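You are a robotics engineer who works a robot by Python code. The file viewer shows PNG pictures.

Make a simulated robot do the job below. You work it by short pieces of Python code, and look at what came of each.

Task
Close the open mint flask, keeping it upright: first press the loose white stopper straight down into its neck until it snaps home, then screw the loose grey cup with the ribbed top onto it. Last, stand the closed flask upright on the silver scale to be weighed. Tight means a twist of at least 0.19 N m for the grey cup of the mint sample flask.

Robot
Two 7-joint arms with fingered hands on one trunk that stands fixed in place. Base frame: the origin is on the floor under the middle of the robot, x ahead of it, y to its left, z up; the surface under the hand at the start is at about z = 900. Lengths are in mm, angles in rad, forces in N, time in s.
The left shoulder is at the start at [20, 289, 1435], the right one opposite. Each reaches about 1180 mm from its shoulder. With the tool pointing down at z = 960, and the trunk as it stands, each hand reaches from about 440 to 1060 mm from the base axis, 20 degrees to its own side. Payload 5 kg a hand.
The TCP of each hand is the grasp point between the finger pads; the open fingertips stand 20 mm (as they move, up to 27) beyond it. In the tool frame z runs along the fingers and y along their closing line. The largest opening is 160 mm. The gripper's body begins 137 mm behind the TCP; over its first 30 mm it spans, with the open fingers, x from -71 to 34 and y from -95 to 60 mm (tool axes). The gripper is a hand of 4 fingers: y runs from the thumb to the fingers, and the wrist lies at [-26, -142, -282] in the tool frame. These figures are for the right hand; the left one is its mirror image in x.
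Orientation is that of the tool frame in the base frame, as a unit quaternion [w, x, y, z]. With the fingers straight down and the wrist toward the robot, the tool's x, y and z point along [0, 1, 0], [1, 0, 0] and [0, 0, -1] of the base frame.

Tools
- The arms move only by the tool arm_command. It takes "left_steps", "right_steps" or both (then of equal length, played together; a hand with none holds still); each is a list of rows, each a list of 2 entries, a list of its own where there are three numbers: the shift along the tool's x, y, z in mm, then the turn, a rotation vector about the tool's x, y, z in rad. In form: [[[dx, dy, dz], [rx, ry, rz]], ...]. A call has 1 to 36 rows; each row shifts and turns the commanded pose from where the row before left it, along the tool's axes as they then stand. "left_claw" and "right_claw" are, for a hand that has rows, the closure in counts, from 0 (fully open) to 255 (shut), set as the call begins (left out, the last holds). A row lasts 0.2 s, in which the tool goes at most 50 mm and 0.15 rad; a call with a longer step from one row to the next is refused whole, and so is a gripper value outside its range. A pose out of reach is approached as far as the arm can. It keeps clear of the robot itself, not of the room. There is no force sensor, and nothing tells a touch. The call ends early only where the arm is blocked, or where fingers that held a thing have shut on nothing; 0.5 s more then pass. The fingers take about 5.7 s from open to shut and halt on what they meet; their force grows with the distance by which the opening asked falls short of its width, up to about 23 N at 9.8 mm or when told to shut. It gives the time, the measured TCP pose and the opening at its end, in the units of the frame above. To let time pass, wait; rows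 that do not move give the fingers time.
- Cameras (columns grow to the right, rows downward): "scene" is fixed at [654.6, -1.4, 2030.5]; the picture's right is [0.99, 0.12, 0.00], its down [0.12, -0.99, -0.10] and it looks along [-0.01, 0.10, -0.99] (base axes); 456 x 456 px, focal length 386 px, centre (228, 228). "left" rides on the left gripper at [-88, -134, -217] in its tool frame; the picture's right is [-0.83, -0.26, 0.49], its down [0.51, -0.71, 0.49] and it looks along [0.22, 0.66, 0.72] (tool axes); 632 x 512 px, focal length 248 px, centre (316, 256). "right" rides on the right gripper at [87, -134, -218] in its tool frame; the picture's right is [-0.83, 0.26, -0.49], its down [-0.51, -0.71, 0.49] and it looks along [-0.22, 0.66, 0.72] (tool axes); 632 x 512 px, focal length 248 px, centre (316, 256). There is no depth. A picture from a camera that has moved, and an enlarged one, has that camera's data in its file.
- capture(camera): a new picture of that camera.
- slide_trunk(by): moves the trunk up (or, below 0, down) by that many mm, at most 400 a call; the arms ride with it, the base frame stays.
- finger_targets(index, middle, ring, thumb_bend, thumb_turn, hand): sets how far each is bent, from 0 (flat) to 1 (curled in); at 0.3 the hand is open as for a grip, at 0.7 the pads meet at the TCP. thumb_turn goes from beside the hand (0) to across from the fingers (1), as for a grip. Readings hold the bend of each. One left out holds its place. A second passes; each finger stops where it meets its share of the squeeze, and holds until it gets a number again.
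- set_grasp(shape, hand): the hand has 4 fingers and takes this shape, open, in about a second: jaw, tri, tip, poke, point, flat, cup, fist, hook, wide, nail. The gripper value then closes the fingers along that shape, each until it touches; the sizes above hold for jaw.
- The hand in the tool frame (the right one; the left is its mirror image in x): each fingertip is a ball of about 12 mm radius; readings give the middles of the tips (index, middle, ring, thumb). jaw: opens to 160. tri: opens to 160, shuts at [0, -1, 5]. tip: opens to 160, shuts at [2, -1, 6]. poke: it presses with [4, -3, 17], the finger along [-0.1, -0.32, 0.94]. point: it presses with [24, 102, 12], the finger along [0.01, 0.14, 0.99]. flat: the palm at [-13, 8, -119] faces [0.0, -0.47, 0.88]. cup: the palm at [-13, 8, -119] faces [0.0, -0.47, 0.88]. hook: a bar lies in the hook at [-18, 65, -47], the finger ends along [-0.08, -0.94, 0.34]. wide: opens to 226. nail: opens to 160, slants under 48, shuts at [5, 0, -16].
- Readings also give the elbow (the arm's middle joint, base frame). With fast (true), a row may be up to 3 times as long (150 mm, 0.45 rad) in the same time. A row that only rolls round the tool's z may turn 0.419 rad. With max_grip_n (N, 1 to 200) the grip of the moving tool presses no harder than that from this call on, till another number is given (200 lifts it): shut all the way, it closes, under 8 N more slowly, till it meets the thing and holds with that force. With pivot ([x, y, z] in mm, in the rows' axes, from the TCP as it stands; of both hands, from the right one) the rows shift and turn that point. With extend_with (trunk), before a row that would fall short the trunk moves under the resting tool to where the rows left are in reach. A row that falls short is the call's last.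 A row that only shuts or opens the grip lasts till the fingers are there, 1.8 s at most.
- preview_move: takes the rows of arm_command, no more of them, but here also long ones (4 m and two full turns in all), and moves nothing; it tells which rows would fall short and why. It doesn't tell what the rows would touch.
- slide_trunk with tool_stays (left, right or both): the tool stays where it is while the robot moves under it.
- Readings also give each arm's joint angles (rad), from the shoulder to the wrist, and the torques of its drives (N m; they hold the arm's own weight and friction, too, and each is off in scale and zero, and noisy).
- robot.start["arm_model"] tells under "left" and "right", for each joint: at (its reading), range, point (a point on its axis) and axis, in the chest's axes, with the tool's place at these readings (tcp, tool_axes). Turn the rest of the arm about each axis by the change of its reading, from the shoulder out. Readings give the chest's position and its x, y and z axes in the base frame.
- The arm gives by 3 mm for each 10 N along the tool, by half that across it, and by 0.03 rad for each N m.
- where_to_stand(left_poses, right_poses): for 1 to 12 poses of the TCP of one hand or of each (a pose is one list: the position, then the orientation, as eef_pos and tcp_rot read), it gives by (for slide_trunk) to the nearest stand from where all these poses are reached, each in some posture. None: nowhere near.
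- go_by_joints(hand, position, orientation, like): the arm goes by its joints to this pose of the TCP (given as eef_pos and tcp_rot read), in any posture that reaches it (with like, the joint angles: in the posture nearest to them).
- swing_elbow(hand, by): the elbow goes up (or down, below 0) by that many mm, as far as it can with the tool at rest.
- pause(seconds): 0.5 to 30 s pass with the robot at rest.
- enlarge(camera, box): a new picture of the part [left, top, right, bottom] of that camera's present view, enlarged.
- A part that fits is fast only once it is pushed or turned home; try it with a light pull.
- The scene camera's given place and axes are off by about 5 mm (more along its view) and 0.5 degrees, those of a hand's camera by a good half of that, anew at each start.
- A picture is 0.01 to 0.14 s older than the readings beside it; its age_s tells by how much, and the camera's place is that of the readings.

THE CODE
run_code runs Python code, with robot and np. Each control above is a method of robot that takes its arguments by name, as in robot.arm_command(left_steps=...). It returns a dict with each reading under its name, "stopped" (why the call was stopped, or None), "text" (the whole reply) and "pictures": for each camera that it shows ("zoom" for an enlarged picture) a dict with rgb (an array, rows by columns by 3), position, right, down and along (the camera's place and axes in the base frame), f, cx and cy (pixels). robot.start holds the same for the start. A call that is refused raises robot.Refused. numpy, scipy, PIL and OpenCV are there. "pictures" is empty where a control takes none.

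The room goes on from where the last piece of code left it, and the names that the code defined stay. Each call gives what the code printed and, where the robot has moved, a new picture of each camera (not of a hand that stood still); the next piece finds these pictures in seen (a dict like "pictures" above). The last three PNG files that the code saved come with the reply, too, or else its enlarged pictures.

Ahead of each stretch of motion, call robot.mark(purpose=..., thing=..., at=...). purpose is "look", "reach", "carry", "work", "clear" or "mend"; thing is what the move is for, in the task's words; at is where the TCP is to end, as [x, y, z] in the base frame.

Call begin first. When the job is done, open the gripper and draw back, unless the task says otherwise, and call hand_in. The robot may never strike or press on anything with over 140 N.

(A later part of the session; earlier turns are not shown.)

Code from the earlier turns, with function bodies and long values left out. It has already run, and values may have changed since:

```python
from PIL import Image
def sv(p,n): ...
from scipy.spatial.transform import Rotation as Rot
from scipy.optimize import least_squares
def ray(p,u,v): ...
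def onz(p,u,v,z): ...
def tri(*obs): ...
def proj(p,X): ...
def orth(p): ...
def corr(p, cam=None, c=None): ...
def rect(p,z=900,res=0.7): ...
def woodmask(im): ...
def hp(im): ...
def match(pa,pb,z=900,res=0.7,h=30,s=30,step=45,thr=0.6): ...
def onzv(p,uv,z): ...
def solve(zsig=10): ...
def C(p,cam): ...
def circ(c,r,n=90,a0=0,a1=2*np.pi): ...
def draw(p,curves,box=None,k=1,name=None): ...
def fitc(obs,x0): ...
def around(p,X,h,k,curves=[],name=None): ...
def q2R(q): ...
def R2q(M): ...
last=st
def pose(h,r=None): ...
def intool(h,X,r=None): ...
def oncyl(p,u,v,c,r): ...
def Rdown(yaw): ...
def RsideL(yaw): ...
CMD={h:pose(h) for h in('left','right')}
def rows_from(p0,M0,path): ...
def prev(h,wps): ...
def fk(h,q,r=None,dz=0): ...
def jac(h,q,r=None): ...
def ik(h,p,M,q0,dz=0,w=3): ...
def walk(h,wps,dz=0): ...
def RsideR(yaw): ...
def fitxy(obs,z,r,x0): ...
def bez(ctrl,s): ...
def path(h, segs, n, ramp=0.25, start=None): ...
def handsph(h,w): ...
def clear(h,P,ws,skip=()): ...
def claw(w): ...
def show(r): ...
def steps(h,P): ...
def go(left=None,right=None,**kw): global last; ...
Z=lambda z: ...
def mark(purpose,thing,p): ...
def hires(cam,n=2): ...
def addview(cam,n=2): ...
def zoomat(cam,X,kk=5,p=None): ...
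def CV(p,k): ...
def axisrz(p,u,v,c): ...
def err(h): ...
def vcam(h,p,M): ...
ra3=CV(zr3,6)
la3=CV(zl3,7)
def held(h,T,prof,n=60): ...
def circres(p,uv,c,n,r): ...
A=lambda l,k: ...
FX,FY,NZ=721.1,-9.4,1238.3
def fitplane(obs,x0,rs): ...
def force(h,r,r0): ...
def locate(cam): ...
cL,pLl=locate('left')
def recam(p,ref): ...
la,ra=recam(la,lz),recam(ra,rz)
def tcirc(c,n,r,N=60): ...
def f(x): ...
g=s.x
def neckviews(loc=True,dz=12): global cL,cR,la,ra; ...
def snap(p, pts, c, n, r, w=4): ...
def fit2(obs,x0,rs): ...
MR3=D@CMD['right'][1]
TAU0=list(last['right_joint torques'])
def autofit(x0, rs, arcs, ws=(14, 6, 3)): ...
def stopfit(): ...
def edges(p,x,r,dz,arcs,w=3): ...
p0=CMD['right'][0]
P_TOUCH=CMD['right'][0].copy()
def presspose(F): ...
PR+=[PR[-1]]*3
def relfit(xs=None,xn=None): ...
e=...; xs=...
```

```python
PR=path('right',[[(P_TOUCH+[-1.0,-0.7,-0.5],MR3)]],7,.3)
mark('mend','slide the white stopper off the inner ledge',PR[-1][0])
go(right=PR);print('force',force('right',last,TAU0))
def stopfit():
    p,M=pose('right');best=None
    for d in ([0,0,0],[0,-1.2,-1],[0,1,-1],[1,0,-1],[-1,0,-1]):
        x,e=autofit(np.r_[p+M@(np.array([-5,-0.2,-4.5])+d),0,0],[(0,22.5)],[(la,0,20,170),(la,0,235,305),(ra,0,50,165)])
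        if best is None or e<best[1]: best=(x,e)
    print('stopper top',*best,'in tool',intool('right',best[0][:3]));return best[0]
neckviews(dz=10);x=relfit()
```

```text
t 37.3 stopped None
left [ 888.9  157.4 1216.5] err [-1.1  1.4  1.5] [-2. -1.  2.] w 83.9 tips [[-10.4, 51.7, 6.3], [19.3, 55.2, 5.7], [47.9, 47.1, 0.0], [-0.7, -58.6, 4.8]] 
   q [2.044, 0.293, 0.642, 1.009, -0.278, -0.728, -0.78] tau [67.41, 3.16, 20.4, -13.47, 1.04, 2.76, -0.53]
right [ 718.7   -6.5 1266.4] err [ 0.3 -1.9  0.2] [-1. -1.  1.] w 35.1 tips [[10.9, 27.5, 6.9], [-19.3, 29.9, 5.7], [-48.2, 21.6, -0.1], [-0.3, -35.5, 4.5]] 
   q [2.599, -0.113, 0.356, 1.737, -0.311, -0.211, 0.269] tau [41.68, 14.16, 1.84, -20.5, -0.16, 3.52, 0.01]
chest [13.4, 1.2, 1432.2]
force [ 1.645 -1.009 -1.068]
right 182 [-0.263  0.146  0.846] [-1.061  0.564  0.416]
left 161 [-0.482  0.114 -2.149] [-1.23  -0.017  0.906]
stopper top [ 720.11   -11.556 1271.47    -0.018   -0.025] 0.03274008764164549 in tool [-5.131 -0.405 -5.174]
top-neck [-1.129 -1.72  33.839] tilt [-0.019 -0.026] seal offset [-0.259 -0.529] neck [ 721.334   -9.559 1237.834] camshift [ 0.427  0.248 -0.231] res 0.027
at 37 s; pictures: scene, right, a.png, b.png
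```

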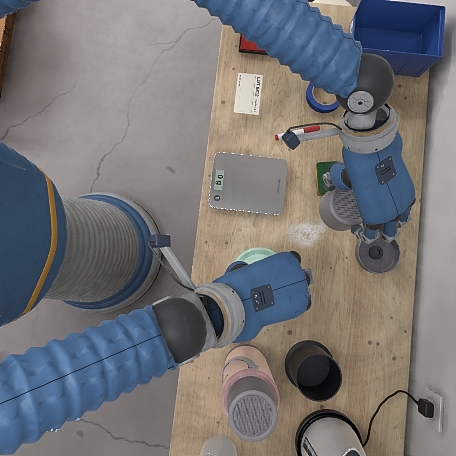

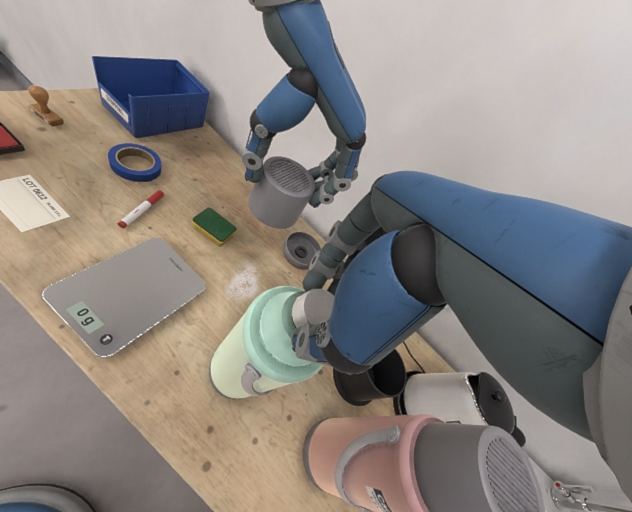

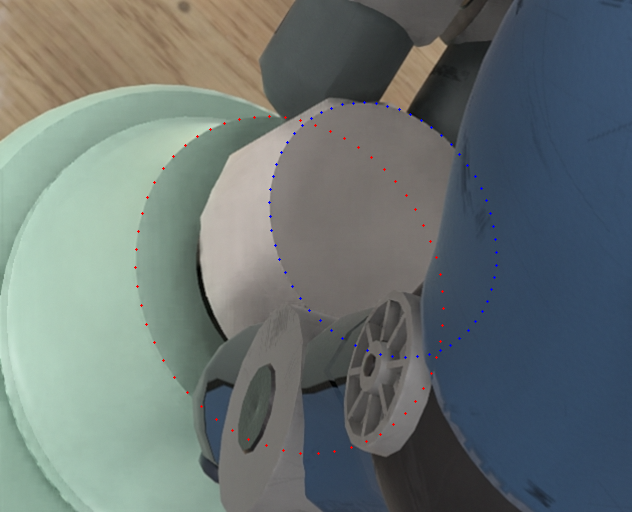

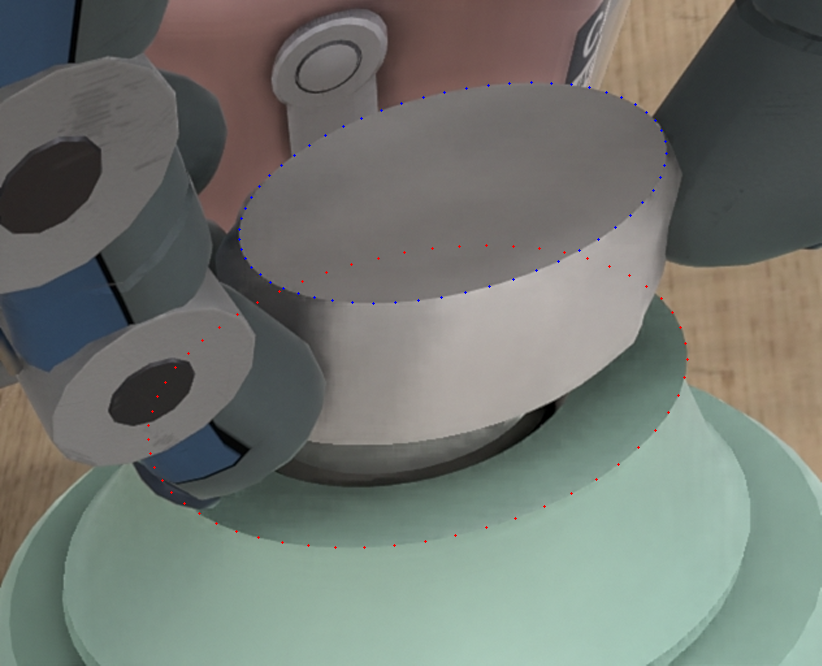

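```python
p0=CMD['right'][0]
PR=[(p0+d,MR3) for d in ([-0.2,-0.1,-0.8],[-0.3,-0.1,-2],[-0.2,0,-3.5],[-0.1,0.1,-4.5])]
mark('work','press the white stopper home',PR[-1][0])
go(right=PR);print('force',force('right',last,TAU0))
neckviews(dz=8);x=relfit()
```

```text
t 38.9 stopped None
left [ 888.8  157.4 1216.2] err [-1.2  1.4  1.2] [-2. -1.  2.] w 83.9 tips [[-10.4, 51.7, 6.3], [19.3, 55.2, 5.7], [47.9, 47.1, 0.0], [-0.7, -58.6, 4.8]] 
   q [2.044, 0.293, 0.642, 1.009, -0.278, -0.726, -0.78] tau [66.2, 2.0, 20.54, -13.09, 1.08, 2.69, -0.47]
right [ 719.    -6.1 1263.3] err [ 0.7 -1.6  1.6] [-3.  0.  1.] w 35.1 tips [[10.9, 27.5, 6.9], [-19.3, 29.9, 5.7], [-48.2, 21.6, -0.1], [-0.3, -35.5, 4.5]] 
   q [2.594, -0.117, 0.354, 1.738, -0.309, -0.206, 0.269] tau [42.6, 13.2, 2.88, -20.71, -0.16, 3.72, 0.12]
chest [13.5, 1.0, 1432.3]
force [0.621 0.378 0.068]
right 182 [-0.289 -0.317  0.746] [-0.754 -0.79   0.221]
left 161 [-0.522  0.137 -2.051] [-1.272  0.033  0.921]
stopper top [ 720.243  -11.036 1267.439   -0.014   -0.025] 0.030002735028155314 in tool [-4.984 -0.528 -4.233]
top-neck [-1.09  -1.223 29.875] tilt [-0.017 -0.025] seal offset [-0.284 -0.05 ] neck [ 721.415   -9.509 1237.817] camshift [ 0.408  0.27  -0.185] res 0.023
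at 39 s; pictures: scene, right, a.png, b.png
```

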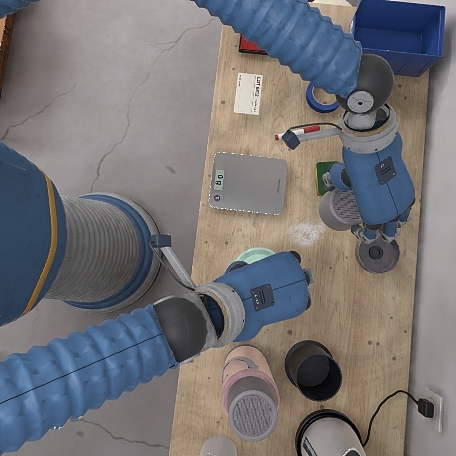

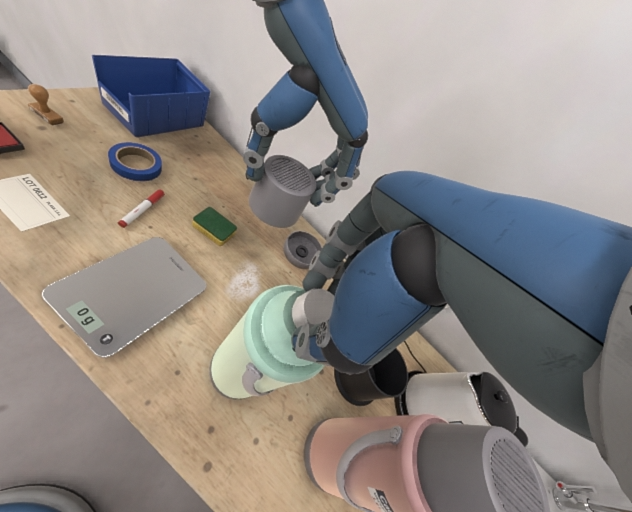

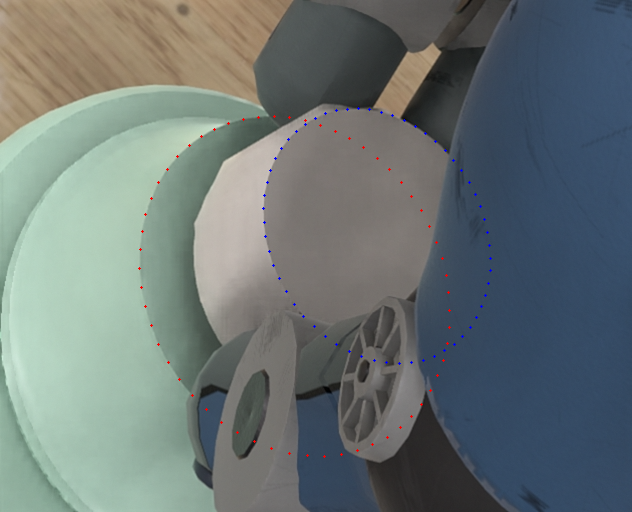

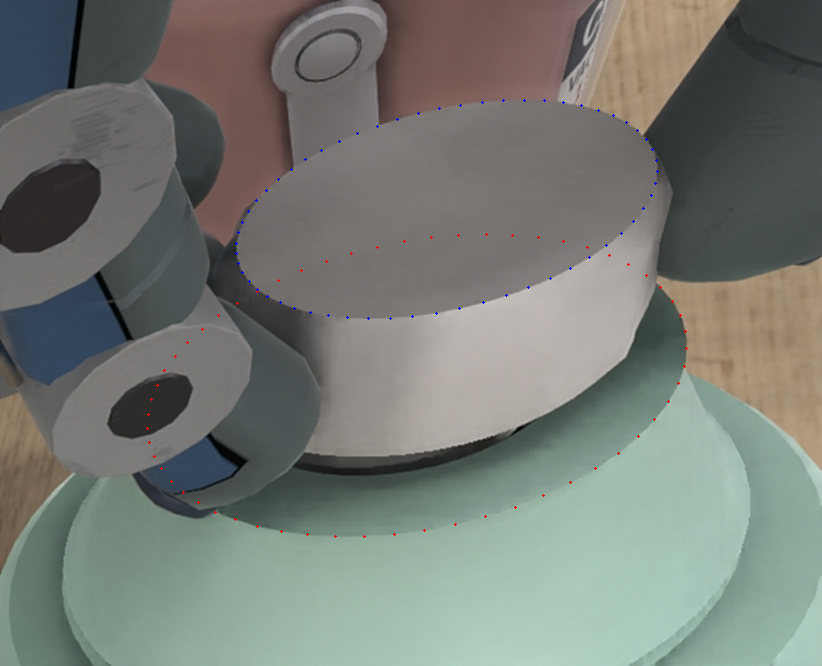

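```python
p0=CMD['right'][0]
MR4=Rot.from_rotvec([-0.024,0.018,0]).as_matrix()@MR3
P_HOME=p0+[0.9,0.9,-8]
def presspose(F): return (P_HOME+[-0.09*F,-0.01*F,-F/1.8],Rot.from_rotvec([-0.0003*F,0.0007*F,0]).as_matrix()@MR4)
PR=path('right',[[(P_HOME+Z(4),MR4)],[(P_HOME,MR4)],[presspose(24)]],7,.25);PR+=[PR[-1]]
mark('work','press the white stopper home',PR[-1][0])
go(right=PR);print('force',force('right',last,TAU0))
neckviews(dz=6);x=relfit()
```

```text
t 40.7 stopped None
left [ 888.1  156.9 1216.6] err [-1.9  0.9  1.6] [-2. -1.  2.] w 83.4 tips [[-10.7, 51.7, 6.8], [19.3, 55.2, 5.7], [47.9, 47.1, 0.0], [0.1, -58.9, 5.9]] 
   q [2.035, 0.29, 0.646, 0.993, -0.276, -0.733, -0.784] tau [66.4, 2.71, 20.31, -13.99, 1.05, 2.57, -0.43]
right [ 721.8   -3.1 1256. ] err [ 4.8  0.7 15.6] [  5. -23.  -4.] w 36.3 tips [[10.9, 27.5, 6.9], [-19.6, 27.7, 5.3], [-48.2, 21.6, -0.1], [0.6, -35.9, 4.7]] 
   q [2.574, -0.143, 0.347, 1.705, -0.305, -0.232, 0.272] tau [22.57, 8.41, 0.47, -10.64, -0.28, 0.06, -0.23]
chest [9.9, 1.0, 1434.4]
force [  6.933   0.812 -29.387]
right 183 [ 0.242 -0.924  1.304] [0.818 0.511 1.336]
left 161 [-0.546  0.528 -0.854] [ 0.509 -1.058 -1.062]
stopper top [ 721.572   -9.148 1261.781   -0.021    0.011] 0.018559154487672203 in tool [-5.61  -2.377 -5.739]
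top-neck [-0.323  0.503 24.373] tilt [-0.023  0.011] seal offset [ 0.728 -0.026] neck [ 721.947   -9.474 1237.568] camshift [ 0.436  0.14  -0.318] res 0.029
at 41 s; pictures: scene, right, a.png, b.png
```

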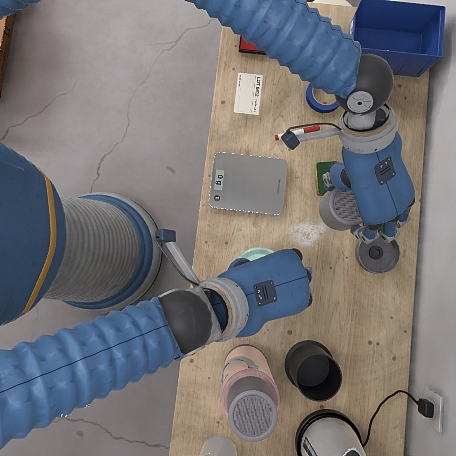

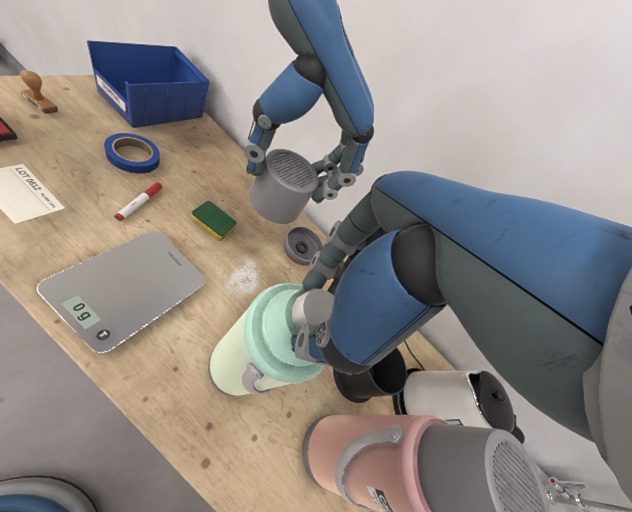

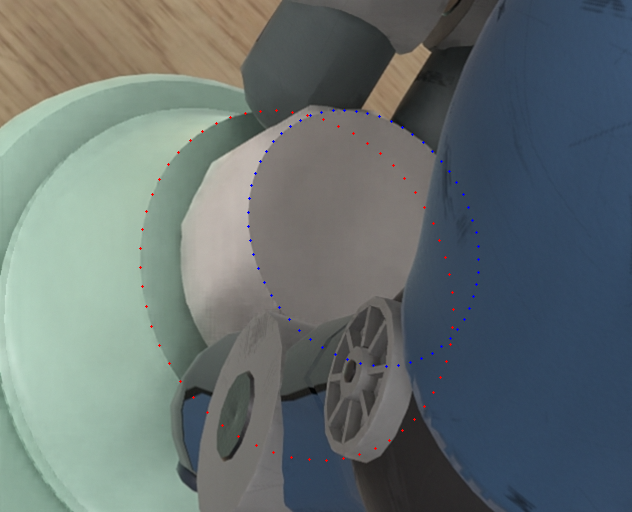

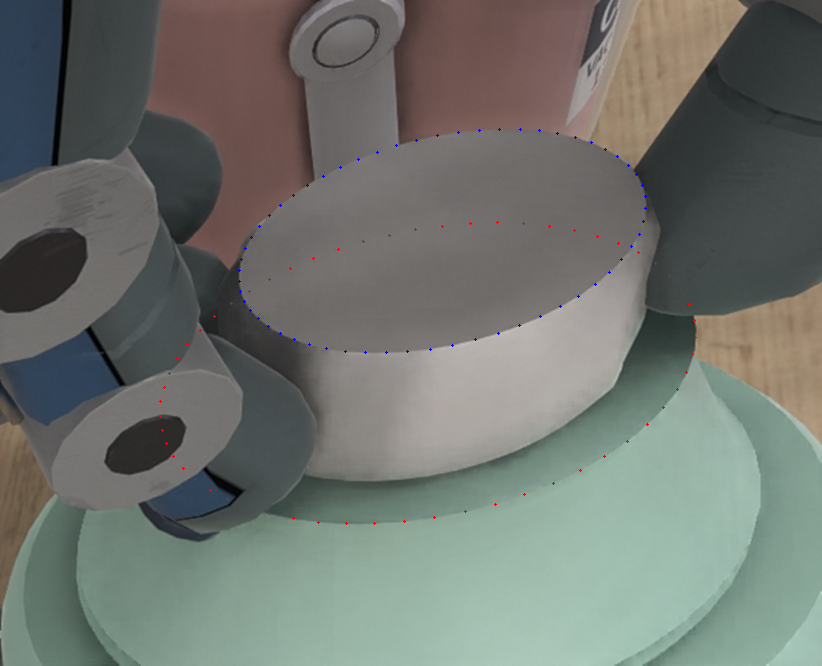

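```python
c=g[:2];zt=g[2]
for uv in [(991,95),(968,215),(937,312),(440,232)]: r_,z_=axisrz(la3,uv[0]/1.8,uv[1]/1.8,c);print('sil',r_,round(zt-z_,1))
def f(y): return np.r_[circres(la3,A([(530,466),(620,462),(700,445),(800,408),(880,358)],1.8),np.r_[c,zt-y[0]],np.array([0,0,1.]),y[1]),circres(ra3,A([(431,330),(437,375),(452,415),(466,437)],1.5),np.r_[c,zt-y[0]],np.array([0,0,1.]),y[1])]
s=least_squares(f,[22,25]);print(s.x,s.fun)
lz=corr(zoomat('left',[FX+12,FY+18,NZ],7),c=cL);im=draw(lz,[],k=1.6);Image.fromarray((255*(im/255)**0.8).astype(np.uint8)).save('a.png')
lz2=corr(zoomat('left',[FX-24,FY+5,NZ+3],9),c=cL);im=draw(lz2,[],k=1.2);Image.fromarray((255*(im/255)**0.8).astype(np.uint8)).save('b.png')
p,M=pose('right')
for t in last['right_fingertips']:
    X=p+M@t;print(np.hypot(*(X[:2]-x[5:7])).round(1),(X[2]-x[7]).round(1))
```

```text
sil 24.2 0.8
sil 25.5 13.7
sil 25.7 25.2
sil 23.8 1.3
[22.165 25.203] [ 0.489  0.067 -0.229 -0.305 -0.405  0.117  0.165  0.149 -0.048]
33.9 11.0
32.6 12.6
48.3 18.1
34.6 14.5
at 41 s; pictures: a.png, b.png
```

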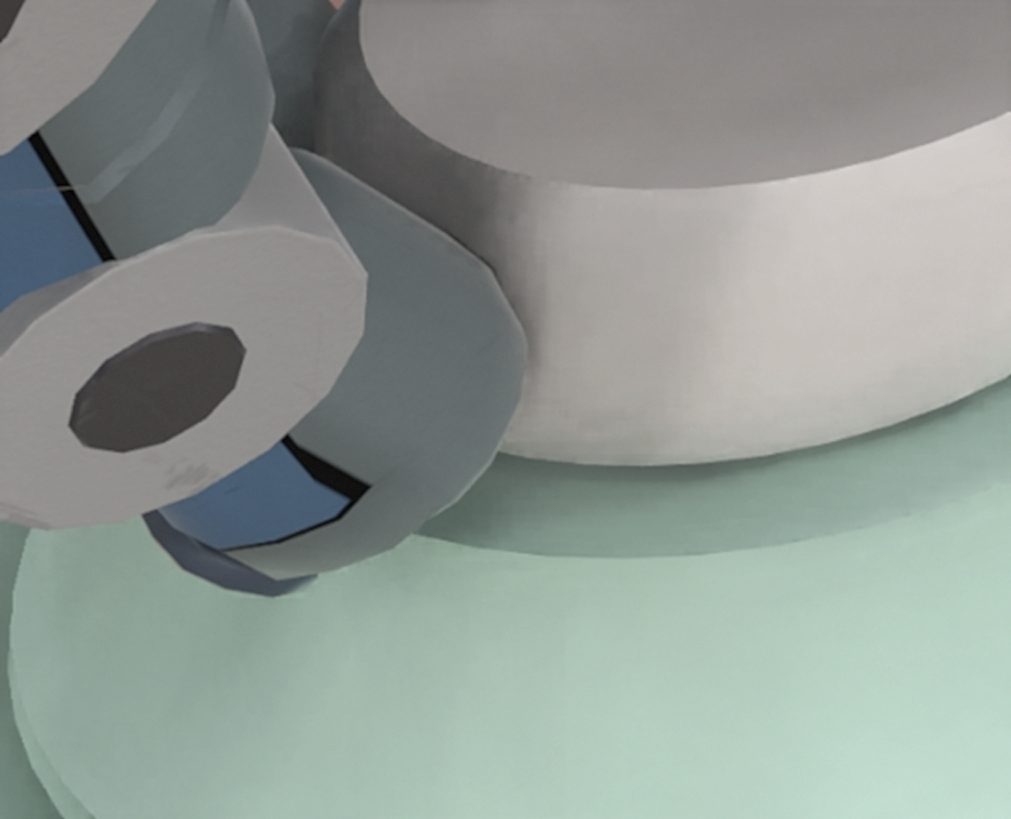

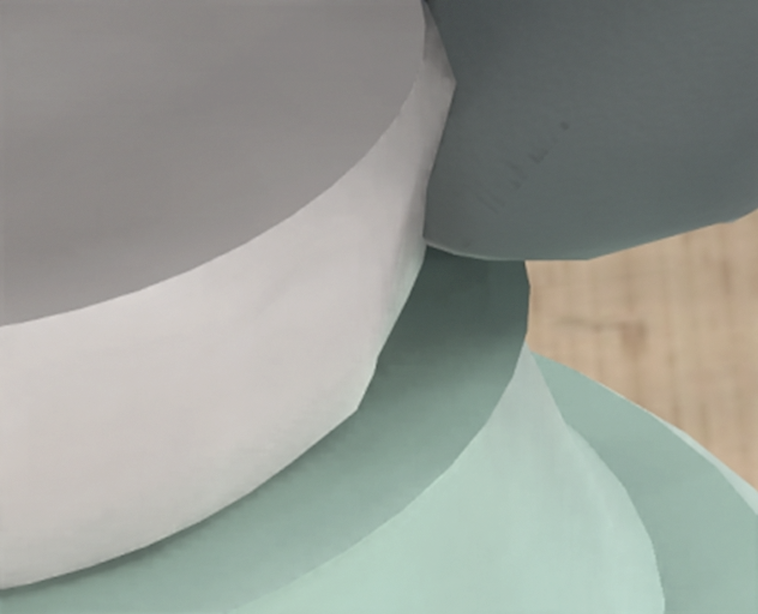

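```python
PR=path('right',[[(P_HOME+Z(2.5),MR4)],[(P_HOME+[0.3,0,6.5],MR4)]],6,.3)
mark('work','light pull on the white stopper',PR[-1][0])
go(right=PR);print('force',force('right',last,TAU0))
neckviews(dz=6);x=relfit()
```

```text
t 42.3 stopped None
left [ 889.3  156.7 1217. ] err [-0.7  0.7  2. ] [-2. -1.  2.] w 83.4 tips [[-10.7, 51.7, 6.8], [19.3, 55.2, 5.7], [47.9, 47.1, 0.0], [-1.3, -57.5, 5.1]] 
   q [2.044, 0.293, 0.642, 1.009, -0.278, -0.726, -0.78] tau [66.74, 3.31, 20.95, -12.95, 0.99, 2.73, -0.48]
right [ 720.7   -5.  1260.8] err [ 1.2 -1.4  0.6] [ 0. -5. -2.] w 34.9 tips [[10.9, 27.5, 6.9], [-20.0, 29.1, 5.6], [-48.2, 21.6, -0.1], [-0.2, -36.1, 5.5]] 
   q [2.588, -0.138, 0.351, 1.716, -0.302, -0.234, 0.272] tau [41.33, 13.96, 1.43, -20.93, -0.25, 3.56, 0.19]
chest [13.3, 1.8, 1432.8]
force [ 3.152 -0.889 -2.002]
right 184 [-0.349  1.028  1.002] [0.618 1.223 0.002]
left 162 [-0.487  0.33  -0.735] [ 0.429 -1.183 -0.987]
stopper top [ 721.736   -8.921 1264.786   -0.006   -0.002] 0.008877133574461737 in tool [-4.025 -0.437 -3.992]
top-neck [-0.064  0.553 27.24 ] tilt [-0.008 -0.001] seal offset [0.304 0.623] neck [ 721.788   -9.294 1237.711] camshift [ 0.353  0.129 -0.42 ] res 0.029
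at 42 s; pictures: scene, right, a.png, b.png
```

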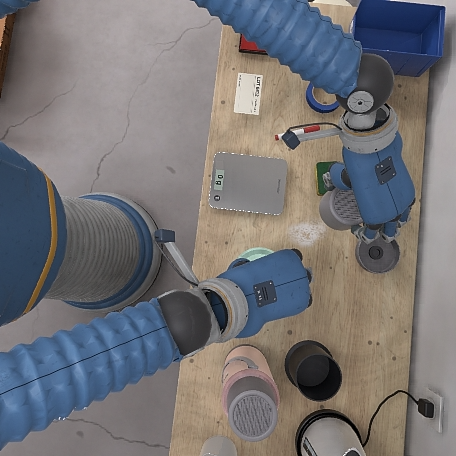

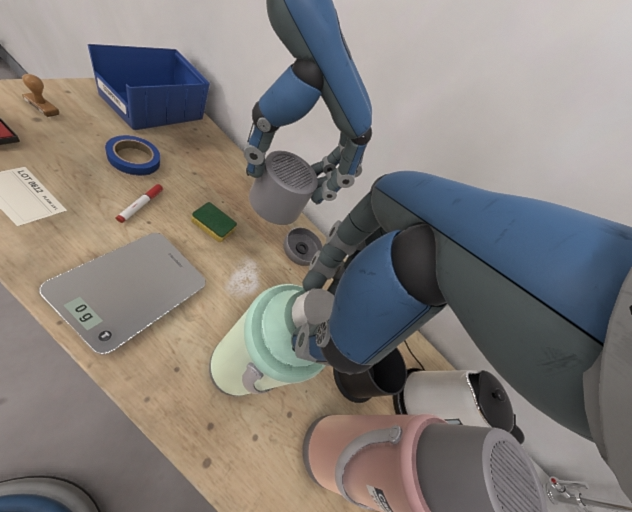

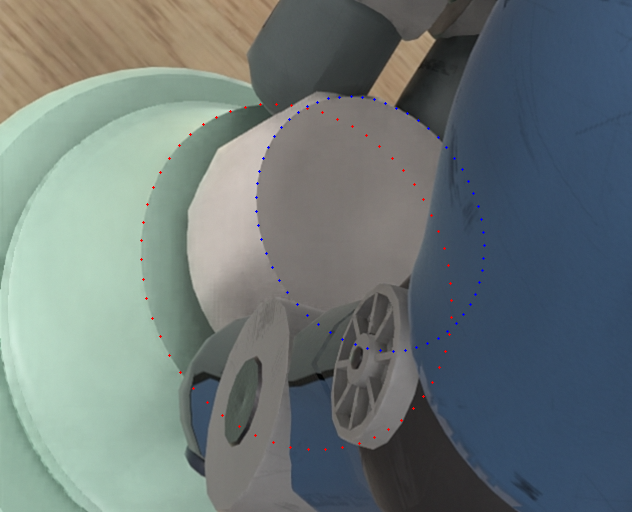

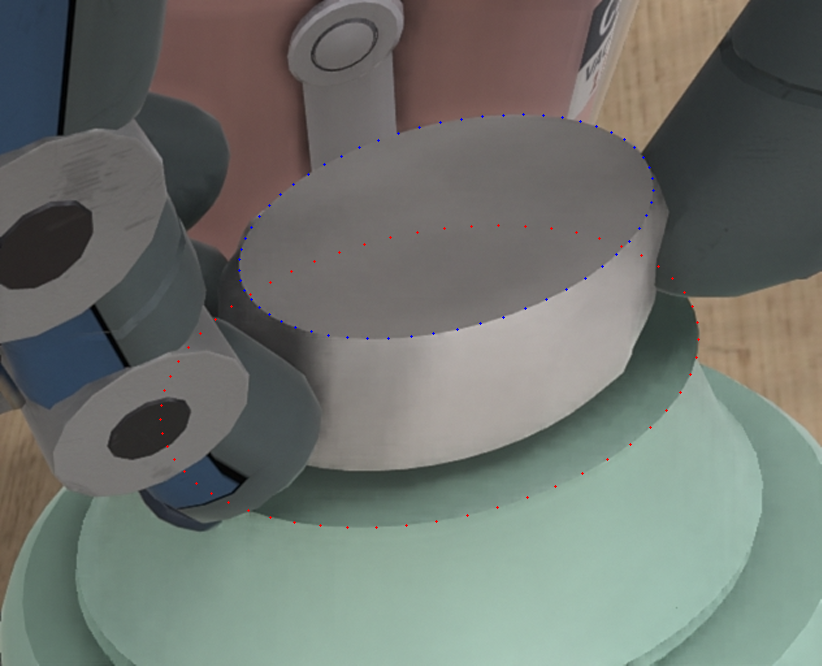

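```python
p0=CMD['right'][0]
mark('mend','grip the white stopper higher, clear of the rim',p0+[-0.5,-0.5,1.5])
PR=[(p0+d,MR4) for d in ([-0.5,-0.5,-1.5],[-0.5,-0.5,-2],[-0.5,-0.5,-2],[-0.5,-0.5,-2],[-0.5,-0.5,-2])]
go(right=PR,right_claw=claw(56));print('force',force('right',last,TAU0))
neckviews(dz=6)
def bestfit(hs):
    return min((autofit([FX+.5,FY,1237.7+h,0,0],[(0,22.5)],[(la,0,20,170),(la,0,235,305),(ra,0,50,165)]) for h in hs),key=lambda t:t[1])[0]
x=relfit(bestfit([22,23.5,25,26.5]))
```

```text
t 43.6 stopped None
left [ 889.1  156.4 1216.7] err [-0.9  0.4  1.7] [-2. -1.  2.] w 83.4 tips [[-10.7, 51.7, 6.8], [19.3, 55.2, 5.7], [47.9, 47.1, 0.0], [-1.3, -57.5, 5.1]] 
   q [2.044, 0.293, 0.642, 1.009, -0.278, -0.726, -0.78] tau [67.18, 2.29, 20.57, -12.83, 0.95, 2.76, -0.57]
right [ 719.3   -5.3 1257.1] err [ 0.3 -1.2 -1.1] [ 0. -5. -2.] w 56.5 tips [[11.2, 41.7, 6.2], [-18.9, 41.0, 5.7], [-48.6, 41.1, -0.9], [0.2, -41.9, 4.4]] 
   q [2.587, -0.134, 0.349, 1.721, -0.304, -0.227, 0.271] tau [42.45, 13.56, 1.85, -20.64, -0.2, 3.48, 0.04]
chest [13.3, 1.8, 1432.9]
force [ 1.056 -0.972 -0.191]
right 184 [ 0.764 -0.594  1.54 ] [-0.321 -0.751  0.613]
left 161 [-0.021  0.773 -0.619] [ 0.549  0.751 -0.494]
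top-neck [-0.032 -0.097 24.315] tilt [-0.    -0.001] seal offset [-0.012 -0.034] neck [ 721.797   -9.401 1237.735] camshift [ 0.473  0.178 -0.175] res 0.028
at 44 s; pictures: scene, right, a.png, b.png
```

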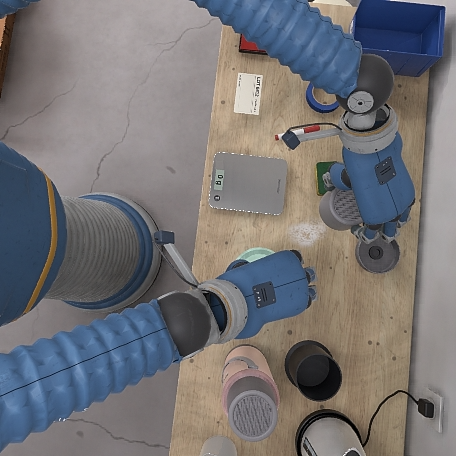

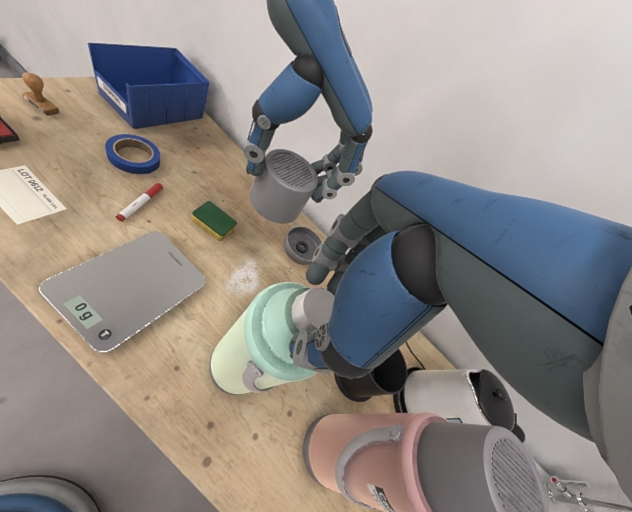

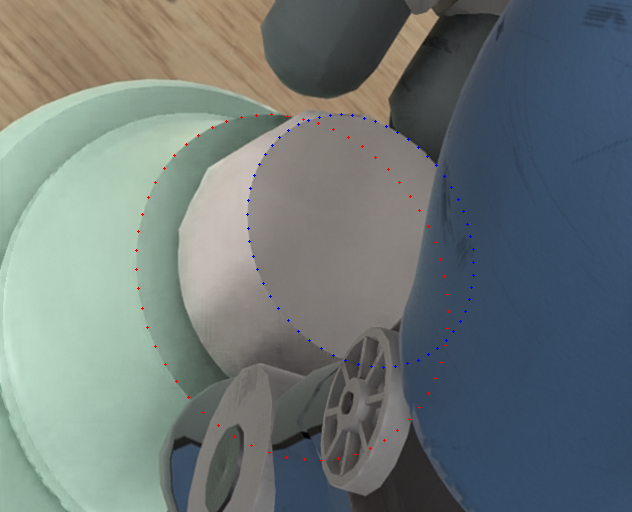

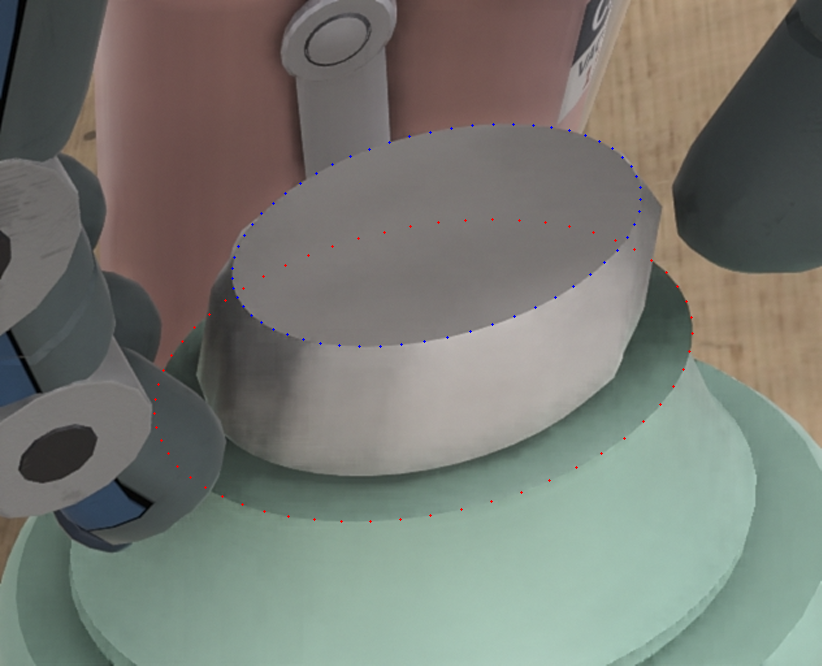

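```python
FX,FY=721.7,-9.45
top=np.array([721.7,-9.6,1262.0]);pm,Mm=pose('right');print(intool('right',top))
t=top-Mm@[-4.7,-0.4,-1.5]-np.array([0.5,-1.4,0.0]);print(t,CMD['right'][0])
PR=path('right',[[(t,MR4)]],2,.3)
mark('reach','white stopper, gripped higher',t)
go(right=PR)
go(right=[CMD['right']],right_claw=255,max_grip_n=200);print('force',force('right',last,TAU0))
neckviews(dz=6);x=relfit(bestfit([22,23.5,25,26.5]))
```

```text
[-4.843  0.698 -4.931]
[ 719.948   -3.649 1260.509] [ 719.    -4.1 1258.2]
t 44.5 stopped None
left [ 889.1  156.5 1216.8] err [-0.9  0.5  1.8] [-2. -1.  2.] w 83.4 tips [[-10.7, 51.7, 6.8], [19.3, 55.2, 5.7], [47.9, 47.1, 0.0], [-1.3, -57.5, 5.1]] 
   q [2.044, 0.293, 0.642, 1.009, -0.278, -0.726, -0.78] tau [66.65, 2.96, 20.39, -12.62, 1.17, 2.7, -0.49]
right [ 720.2   -5.5 1260.3] err [ 0.3 -1.9 -0.2] [ 0. -5. -2.] w 56.6 tips [[11.2, 41.7, 6.2], [-19.6, 40.7, 6.4], [-48.6, 41.1, -0.9], [0.2, -41.9, 4.4]] 
   q [2.587, -0.133, 0.351, 1.714, -0.304, -0.236, 0.269] tau [41.3, 15.38, 3.04, -20.65, -0.23, 3.4, 0.12]
chest [13.1, 1.8, 1432.9]
t 46.5 stopped None
left [ 889.3  156.5 1216.7] err [-0.7  0.5  1.7] [-2. -1.  2.] w 83.4 tips [[-10.7, 51.7, 6.8], [19.3, 55.2, 5.7], [47.9, 47.1, 0.0], [-1.3, -57.5, 5.1]] 
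   q [2.044, 0.293, 0.642, 1.007, -0.278, -0.726, -0.782] tau [66.82, 2.38, 20.9, -13.03, 1.05, 2.72, -0.5]
right [ 720.3   -5.4 1260.2] err [ 0.4 -1.8 -0.3] [ 0. -5. -2.] w 36.9 tips [[10.0, 29.1, 6.3], [-20.3, 29.4, 6.4], [-47.9, 22.9, -0.3], [0.3, -36.1, 5.0]] 
   q [2.587, -0.133, 0.351, 1.714, -0.304, -0.236, 0.269] tau [41.4, 14.93, 1.18, -20.79, -0.31, 3.41, 0.03]
chest [13.2, 1.8, 1432.9]
force [ 2.64  -1.851 -1.402]
right 181 [-0.443  0.27   0.74 ] [ 0.926 -1.521  0.496]
left 162 [-0.064  0.863 -0.633] [ 0.601  0.657 -0.435]
top-neck [ 0.562 -0.163 24.347] tilt [ 0.004 -0.001] seal offset [ 0.36  -0.134] neck [ 721.876   -9.427 1237.718] camshift [ 0.417  0.216 -0.159] res 0.028
at 47 s; pictures: scene, right, a.png, b.png
```

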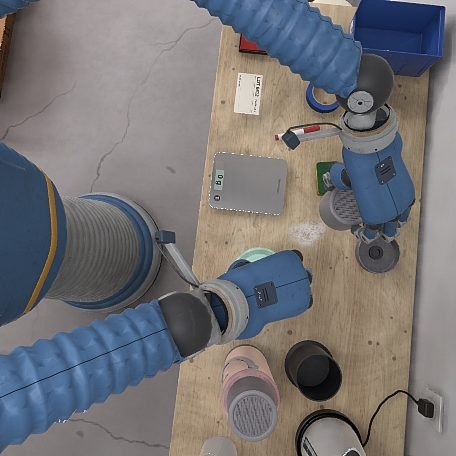

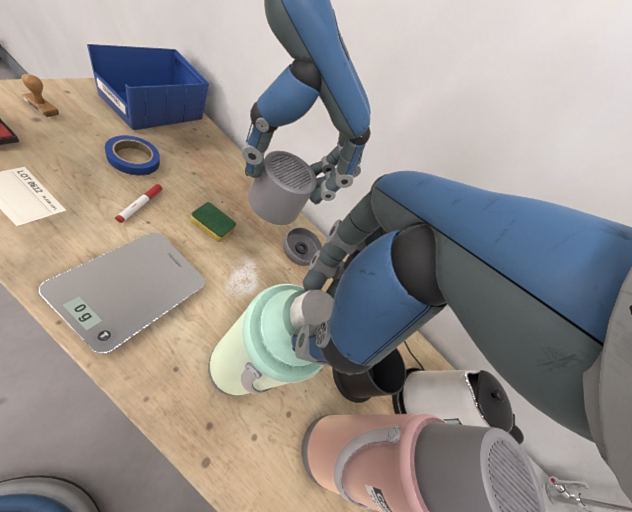

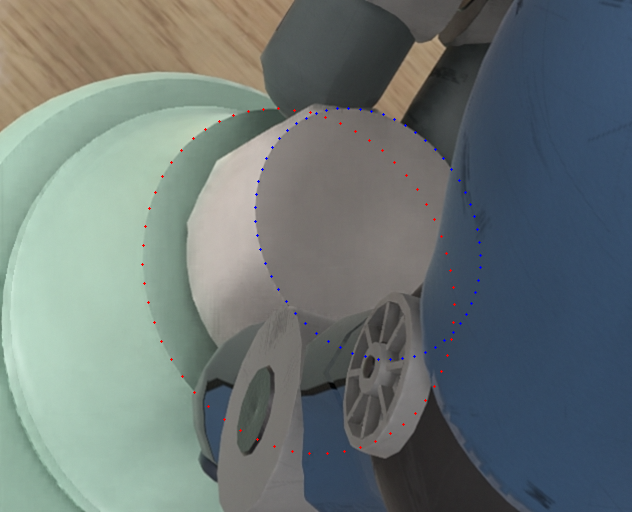

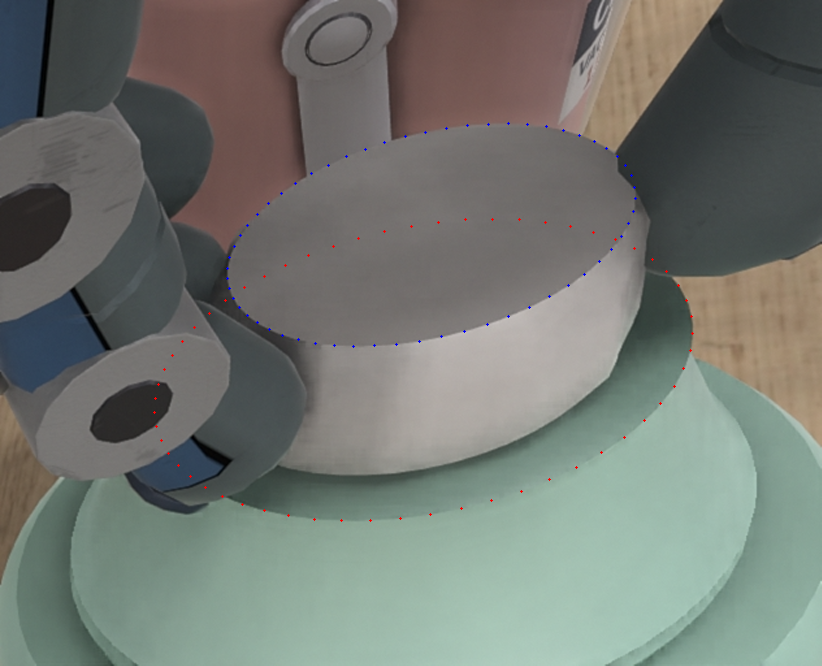

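```python
P_HOME=CMD['right'][0].copy()+[-0.5,0,0];TAU1=list(last['right_joint torques'])
def presspose(F): return (P_HOME+[-0.11*F,-0.015*F,-F/1.8],Rot.from_rotvec([-0.00015*F,0.0009*F,0]).as_matrix()@MR4)
PR=path('right',[[presspose(40)]],7,.3);PR+=[PR[-1]]*2
mark('work','press the white stopper home',PR[-1][0])
go(right=PR);print('force',force('right',last,TAU0))
neckviews(dz=6);x=relfit(bestfit([21,22.5,24,25.5]))
```

```text
t 48.4 stopped None
left [ 888.6  157.9 1217.4] err [-1.4  1.9  2.4] [-2. -1.  2.] w 83.4 tips [[-10.7, 51.7, 6.8], [19.3, 55.2, 5.7], [47.9, 47.1, 0.0], [-1.3, -57.5, 5.1]] 
   q [2.033, 0.29, 0.646, 0.991, -0.276, -0.735, -0.785] tau [66.67, 2.68, 21.07, -13.51, 1.05, 2.72, -0.5]
right [ 721.2   -3.3 1257.8] err [ 6.2  0.9 19.5] [  8. -25.   1.] w 37.0 tips [[10.4, 28.5, 6.5], [-18.5, 28.3, 5.8], [-47.9, 22.9, -0.3], [0.3, -36.1, 5.0]] 
   q [2.562, -0.124, 0.358, 1.682, -0.304, -0.267, 0.257] tau [17.83, 4.86, 0.44, -4.82, -0.46, -1.34, -0.21]
chest [8.7, 2.1, 1434.0]
force [  1.838   0.834 -35.712]
right 184 [ 0.134 -0.398  0.95 ] [ 0.529 -0.359  0.673]
left 162 [-0.1    0.615  0.476] [-0.868 -0.451 -0.05 ]
top-neck [ 0.279  0.579 23.092] tilt [0.002 0.002] seal offset [0.208 0.468] neck [ 722.04    -9.247 1237.67 ] camshift [ 0.404  0.13  -0.126] res 0.029
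at 48 s; pictures: scene, a.png, b.png
```

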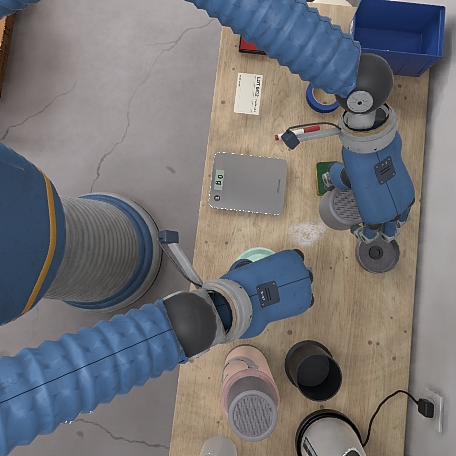

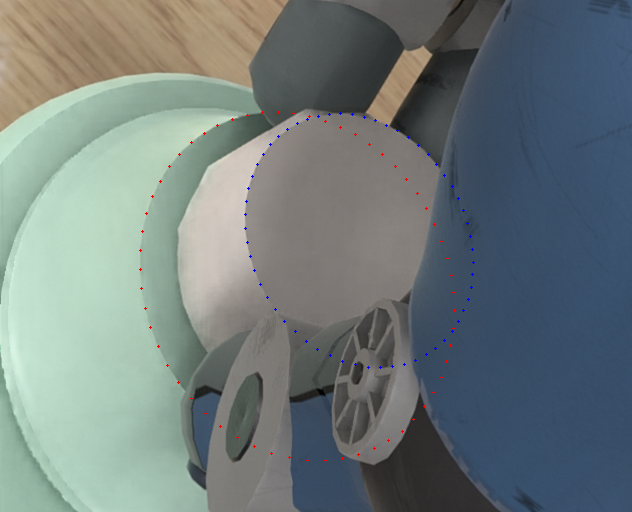

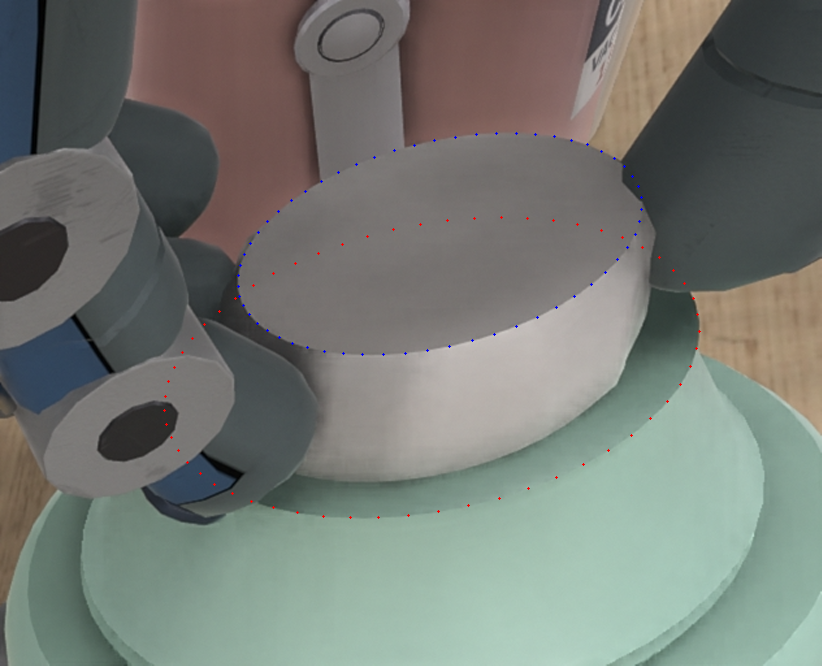

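```python
PR=path('right',[[(P_HOME-Z(1),MR4)],[(P_HOME+[0.4,0,2.5],MR4)]],6,.3)
mark('work','light pull on the white stopper',PR[-1][0])
go(right=PR);print('force',force('right',last,TAU0))
neckviews(dz=6);x=relfit(bestfit([22.5,24,25.5,27]))
```

```text
t 50.2 stopped None
left [ 889.   157.4 1216.8] err [-1.   1.4  1.8] [-2. -1.  2.] w 83.4 tips [[-10.7, 51.7, 6.8], [19.3, 55.2, 5.7], [47.9, 47.1, 0.0], [-1.3, -57.5, 5.1]] 
   q [2.046, 0.295, 0.642, 1.011, -0.278, -0.726, -0.78] tau [67.17, 2.56, 20.62, -12.89, 0.94, 2.82, -0.45]
right [ 720.    -4.3 1260. ] err [ 0.2 -0.7 -3. ] [ 3. -5. -4.] w 34.9 tips [[10.6, 29.0, 7.2], [-19.7, 29.6, 6.5], [-47.9, 22.9, -0.3], [0.3, -35.0, 4.6]] 
   q [2.588, -0.134, 0.351, 1.717, -0.298, -0.234, 0.267] tau [45.37, 15.76, 1.72, -22.8, -0.17, 4.11, 0.15]
chest [14.7, 2.8, 1434.6]
force [ 1.343 -1.82   4.433]
right 182 [-0.889 -0.315  0.577] [ 0.276 -0.352 -1.548]
left 161 [0.359 0.423 0.773] [-1.66   0.82   0.025]
top-neck [ 0.04   0.043 23.206] tilt [0.006 0.001] seal offset [-0.228 -0.008] neck [ 721.885   -9.235 1237.777] camshift [ 0.389  0.268 -0.154] res 0.027
at 50 s; pictures: scene, a.png, b.png
```

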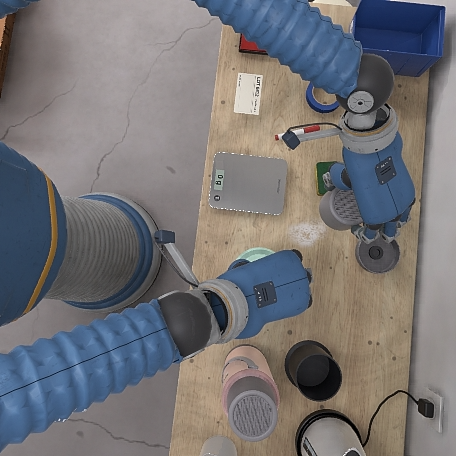

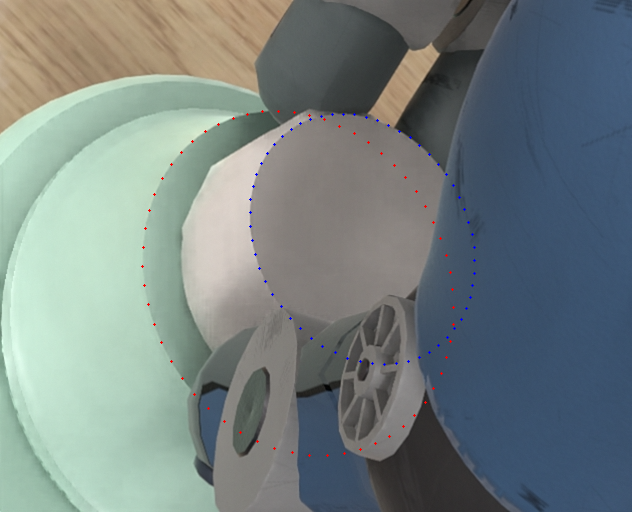

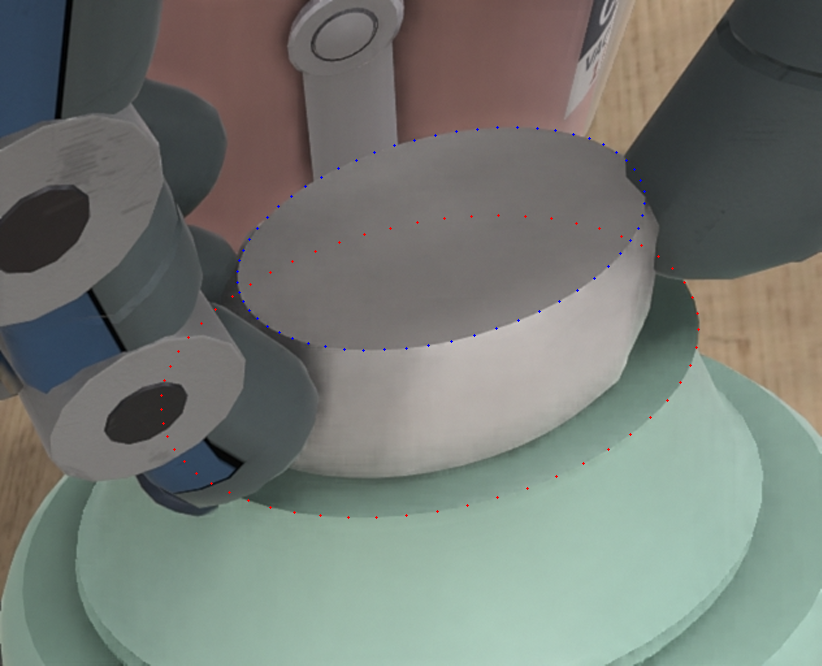

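```python
up=np.array([0,0,1.])
pts=A([(300,468),(330,473),(360,476),(390,477),(420,475),(450,470),(480,463),(510,452),(540,438),(565,423),(590,404),(610,388)],1.3)
pts=snap(la,pts,x[:3]-22.5*up,up,25,3)
s=least_squares(lambda y:circres(la,pts,x[:3]-y[0]*np.r_[x[3:5],1],np.r_[x[3:5],1],y[1]),[22,25]);print(s.x,s.fun)
pts=A([(530,466),(560,466),(590,465),(620,462),(660,455),(700,445),(750,428),(800,408),(840,386),(880,358),(915,331)],1.8)
xs3,e=autofit(np.r_[g[:3],0,0],[(0,22.49)],[(la3,0,0,350),(ra3,0,50,165)]);print(xs3,e)
pts=snap(la3,pts,xs3[:3]-22.5*up,up,25,3)
s=least_squares(lambda y:circres(la3,pts,xs3[:3]-y[0]*np.r_[xs3[3:5],1],np.r_[xs3[3:5],1],y[1]),[22,25]);print(s.x,s.fun)
r2=dict(ra);r2['position']=ra['position']+x[8:11]
cur=[circ(x[:3]-h*up,r,120) for h,r in((22,25.4),(23.1,24.5))]
draw(r2,cur,[140,110,400,400],3,'a.png');draw(la,cur,[200,200,560,420],3,'b.png');
```

```text
[21.621 25.824] [ 0.035  0.044  0.028  0.007  0.051 -0.055 -0.036  0.022 -0.04  -0.13  -0.06   0.132]
[ 720.359  -12.426 1304.295   -0.007   -0.   ] 0.06618580514095918
[21.85  25.805] [-0.084 -0.022  0.023 -0.031  0.003 -0.065 -0.152  0.471  0.016 -0.175  0.015]
at 50 s; pictures: a.png, b.png
```

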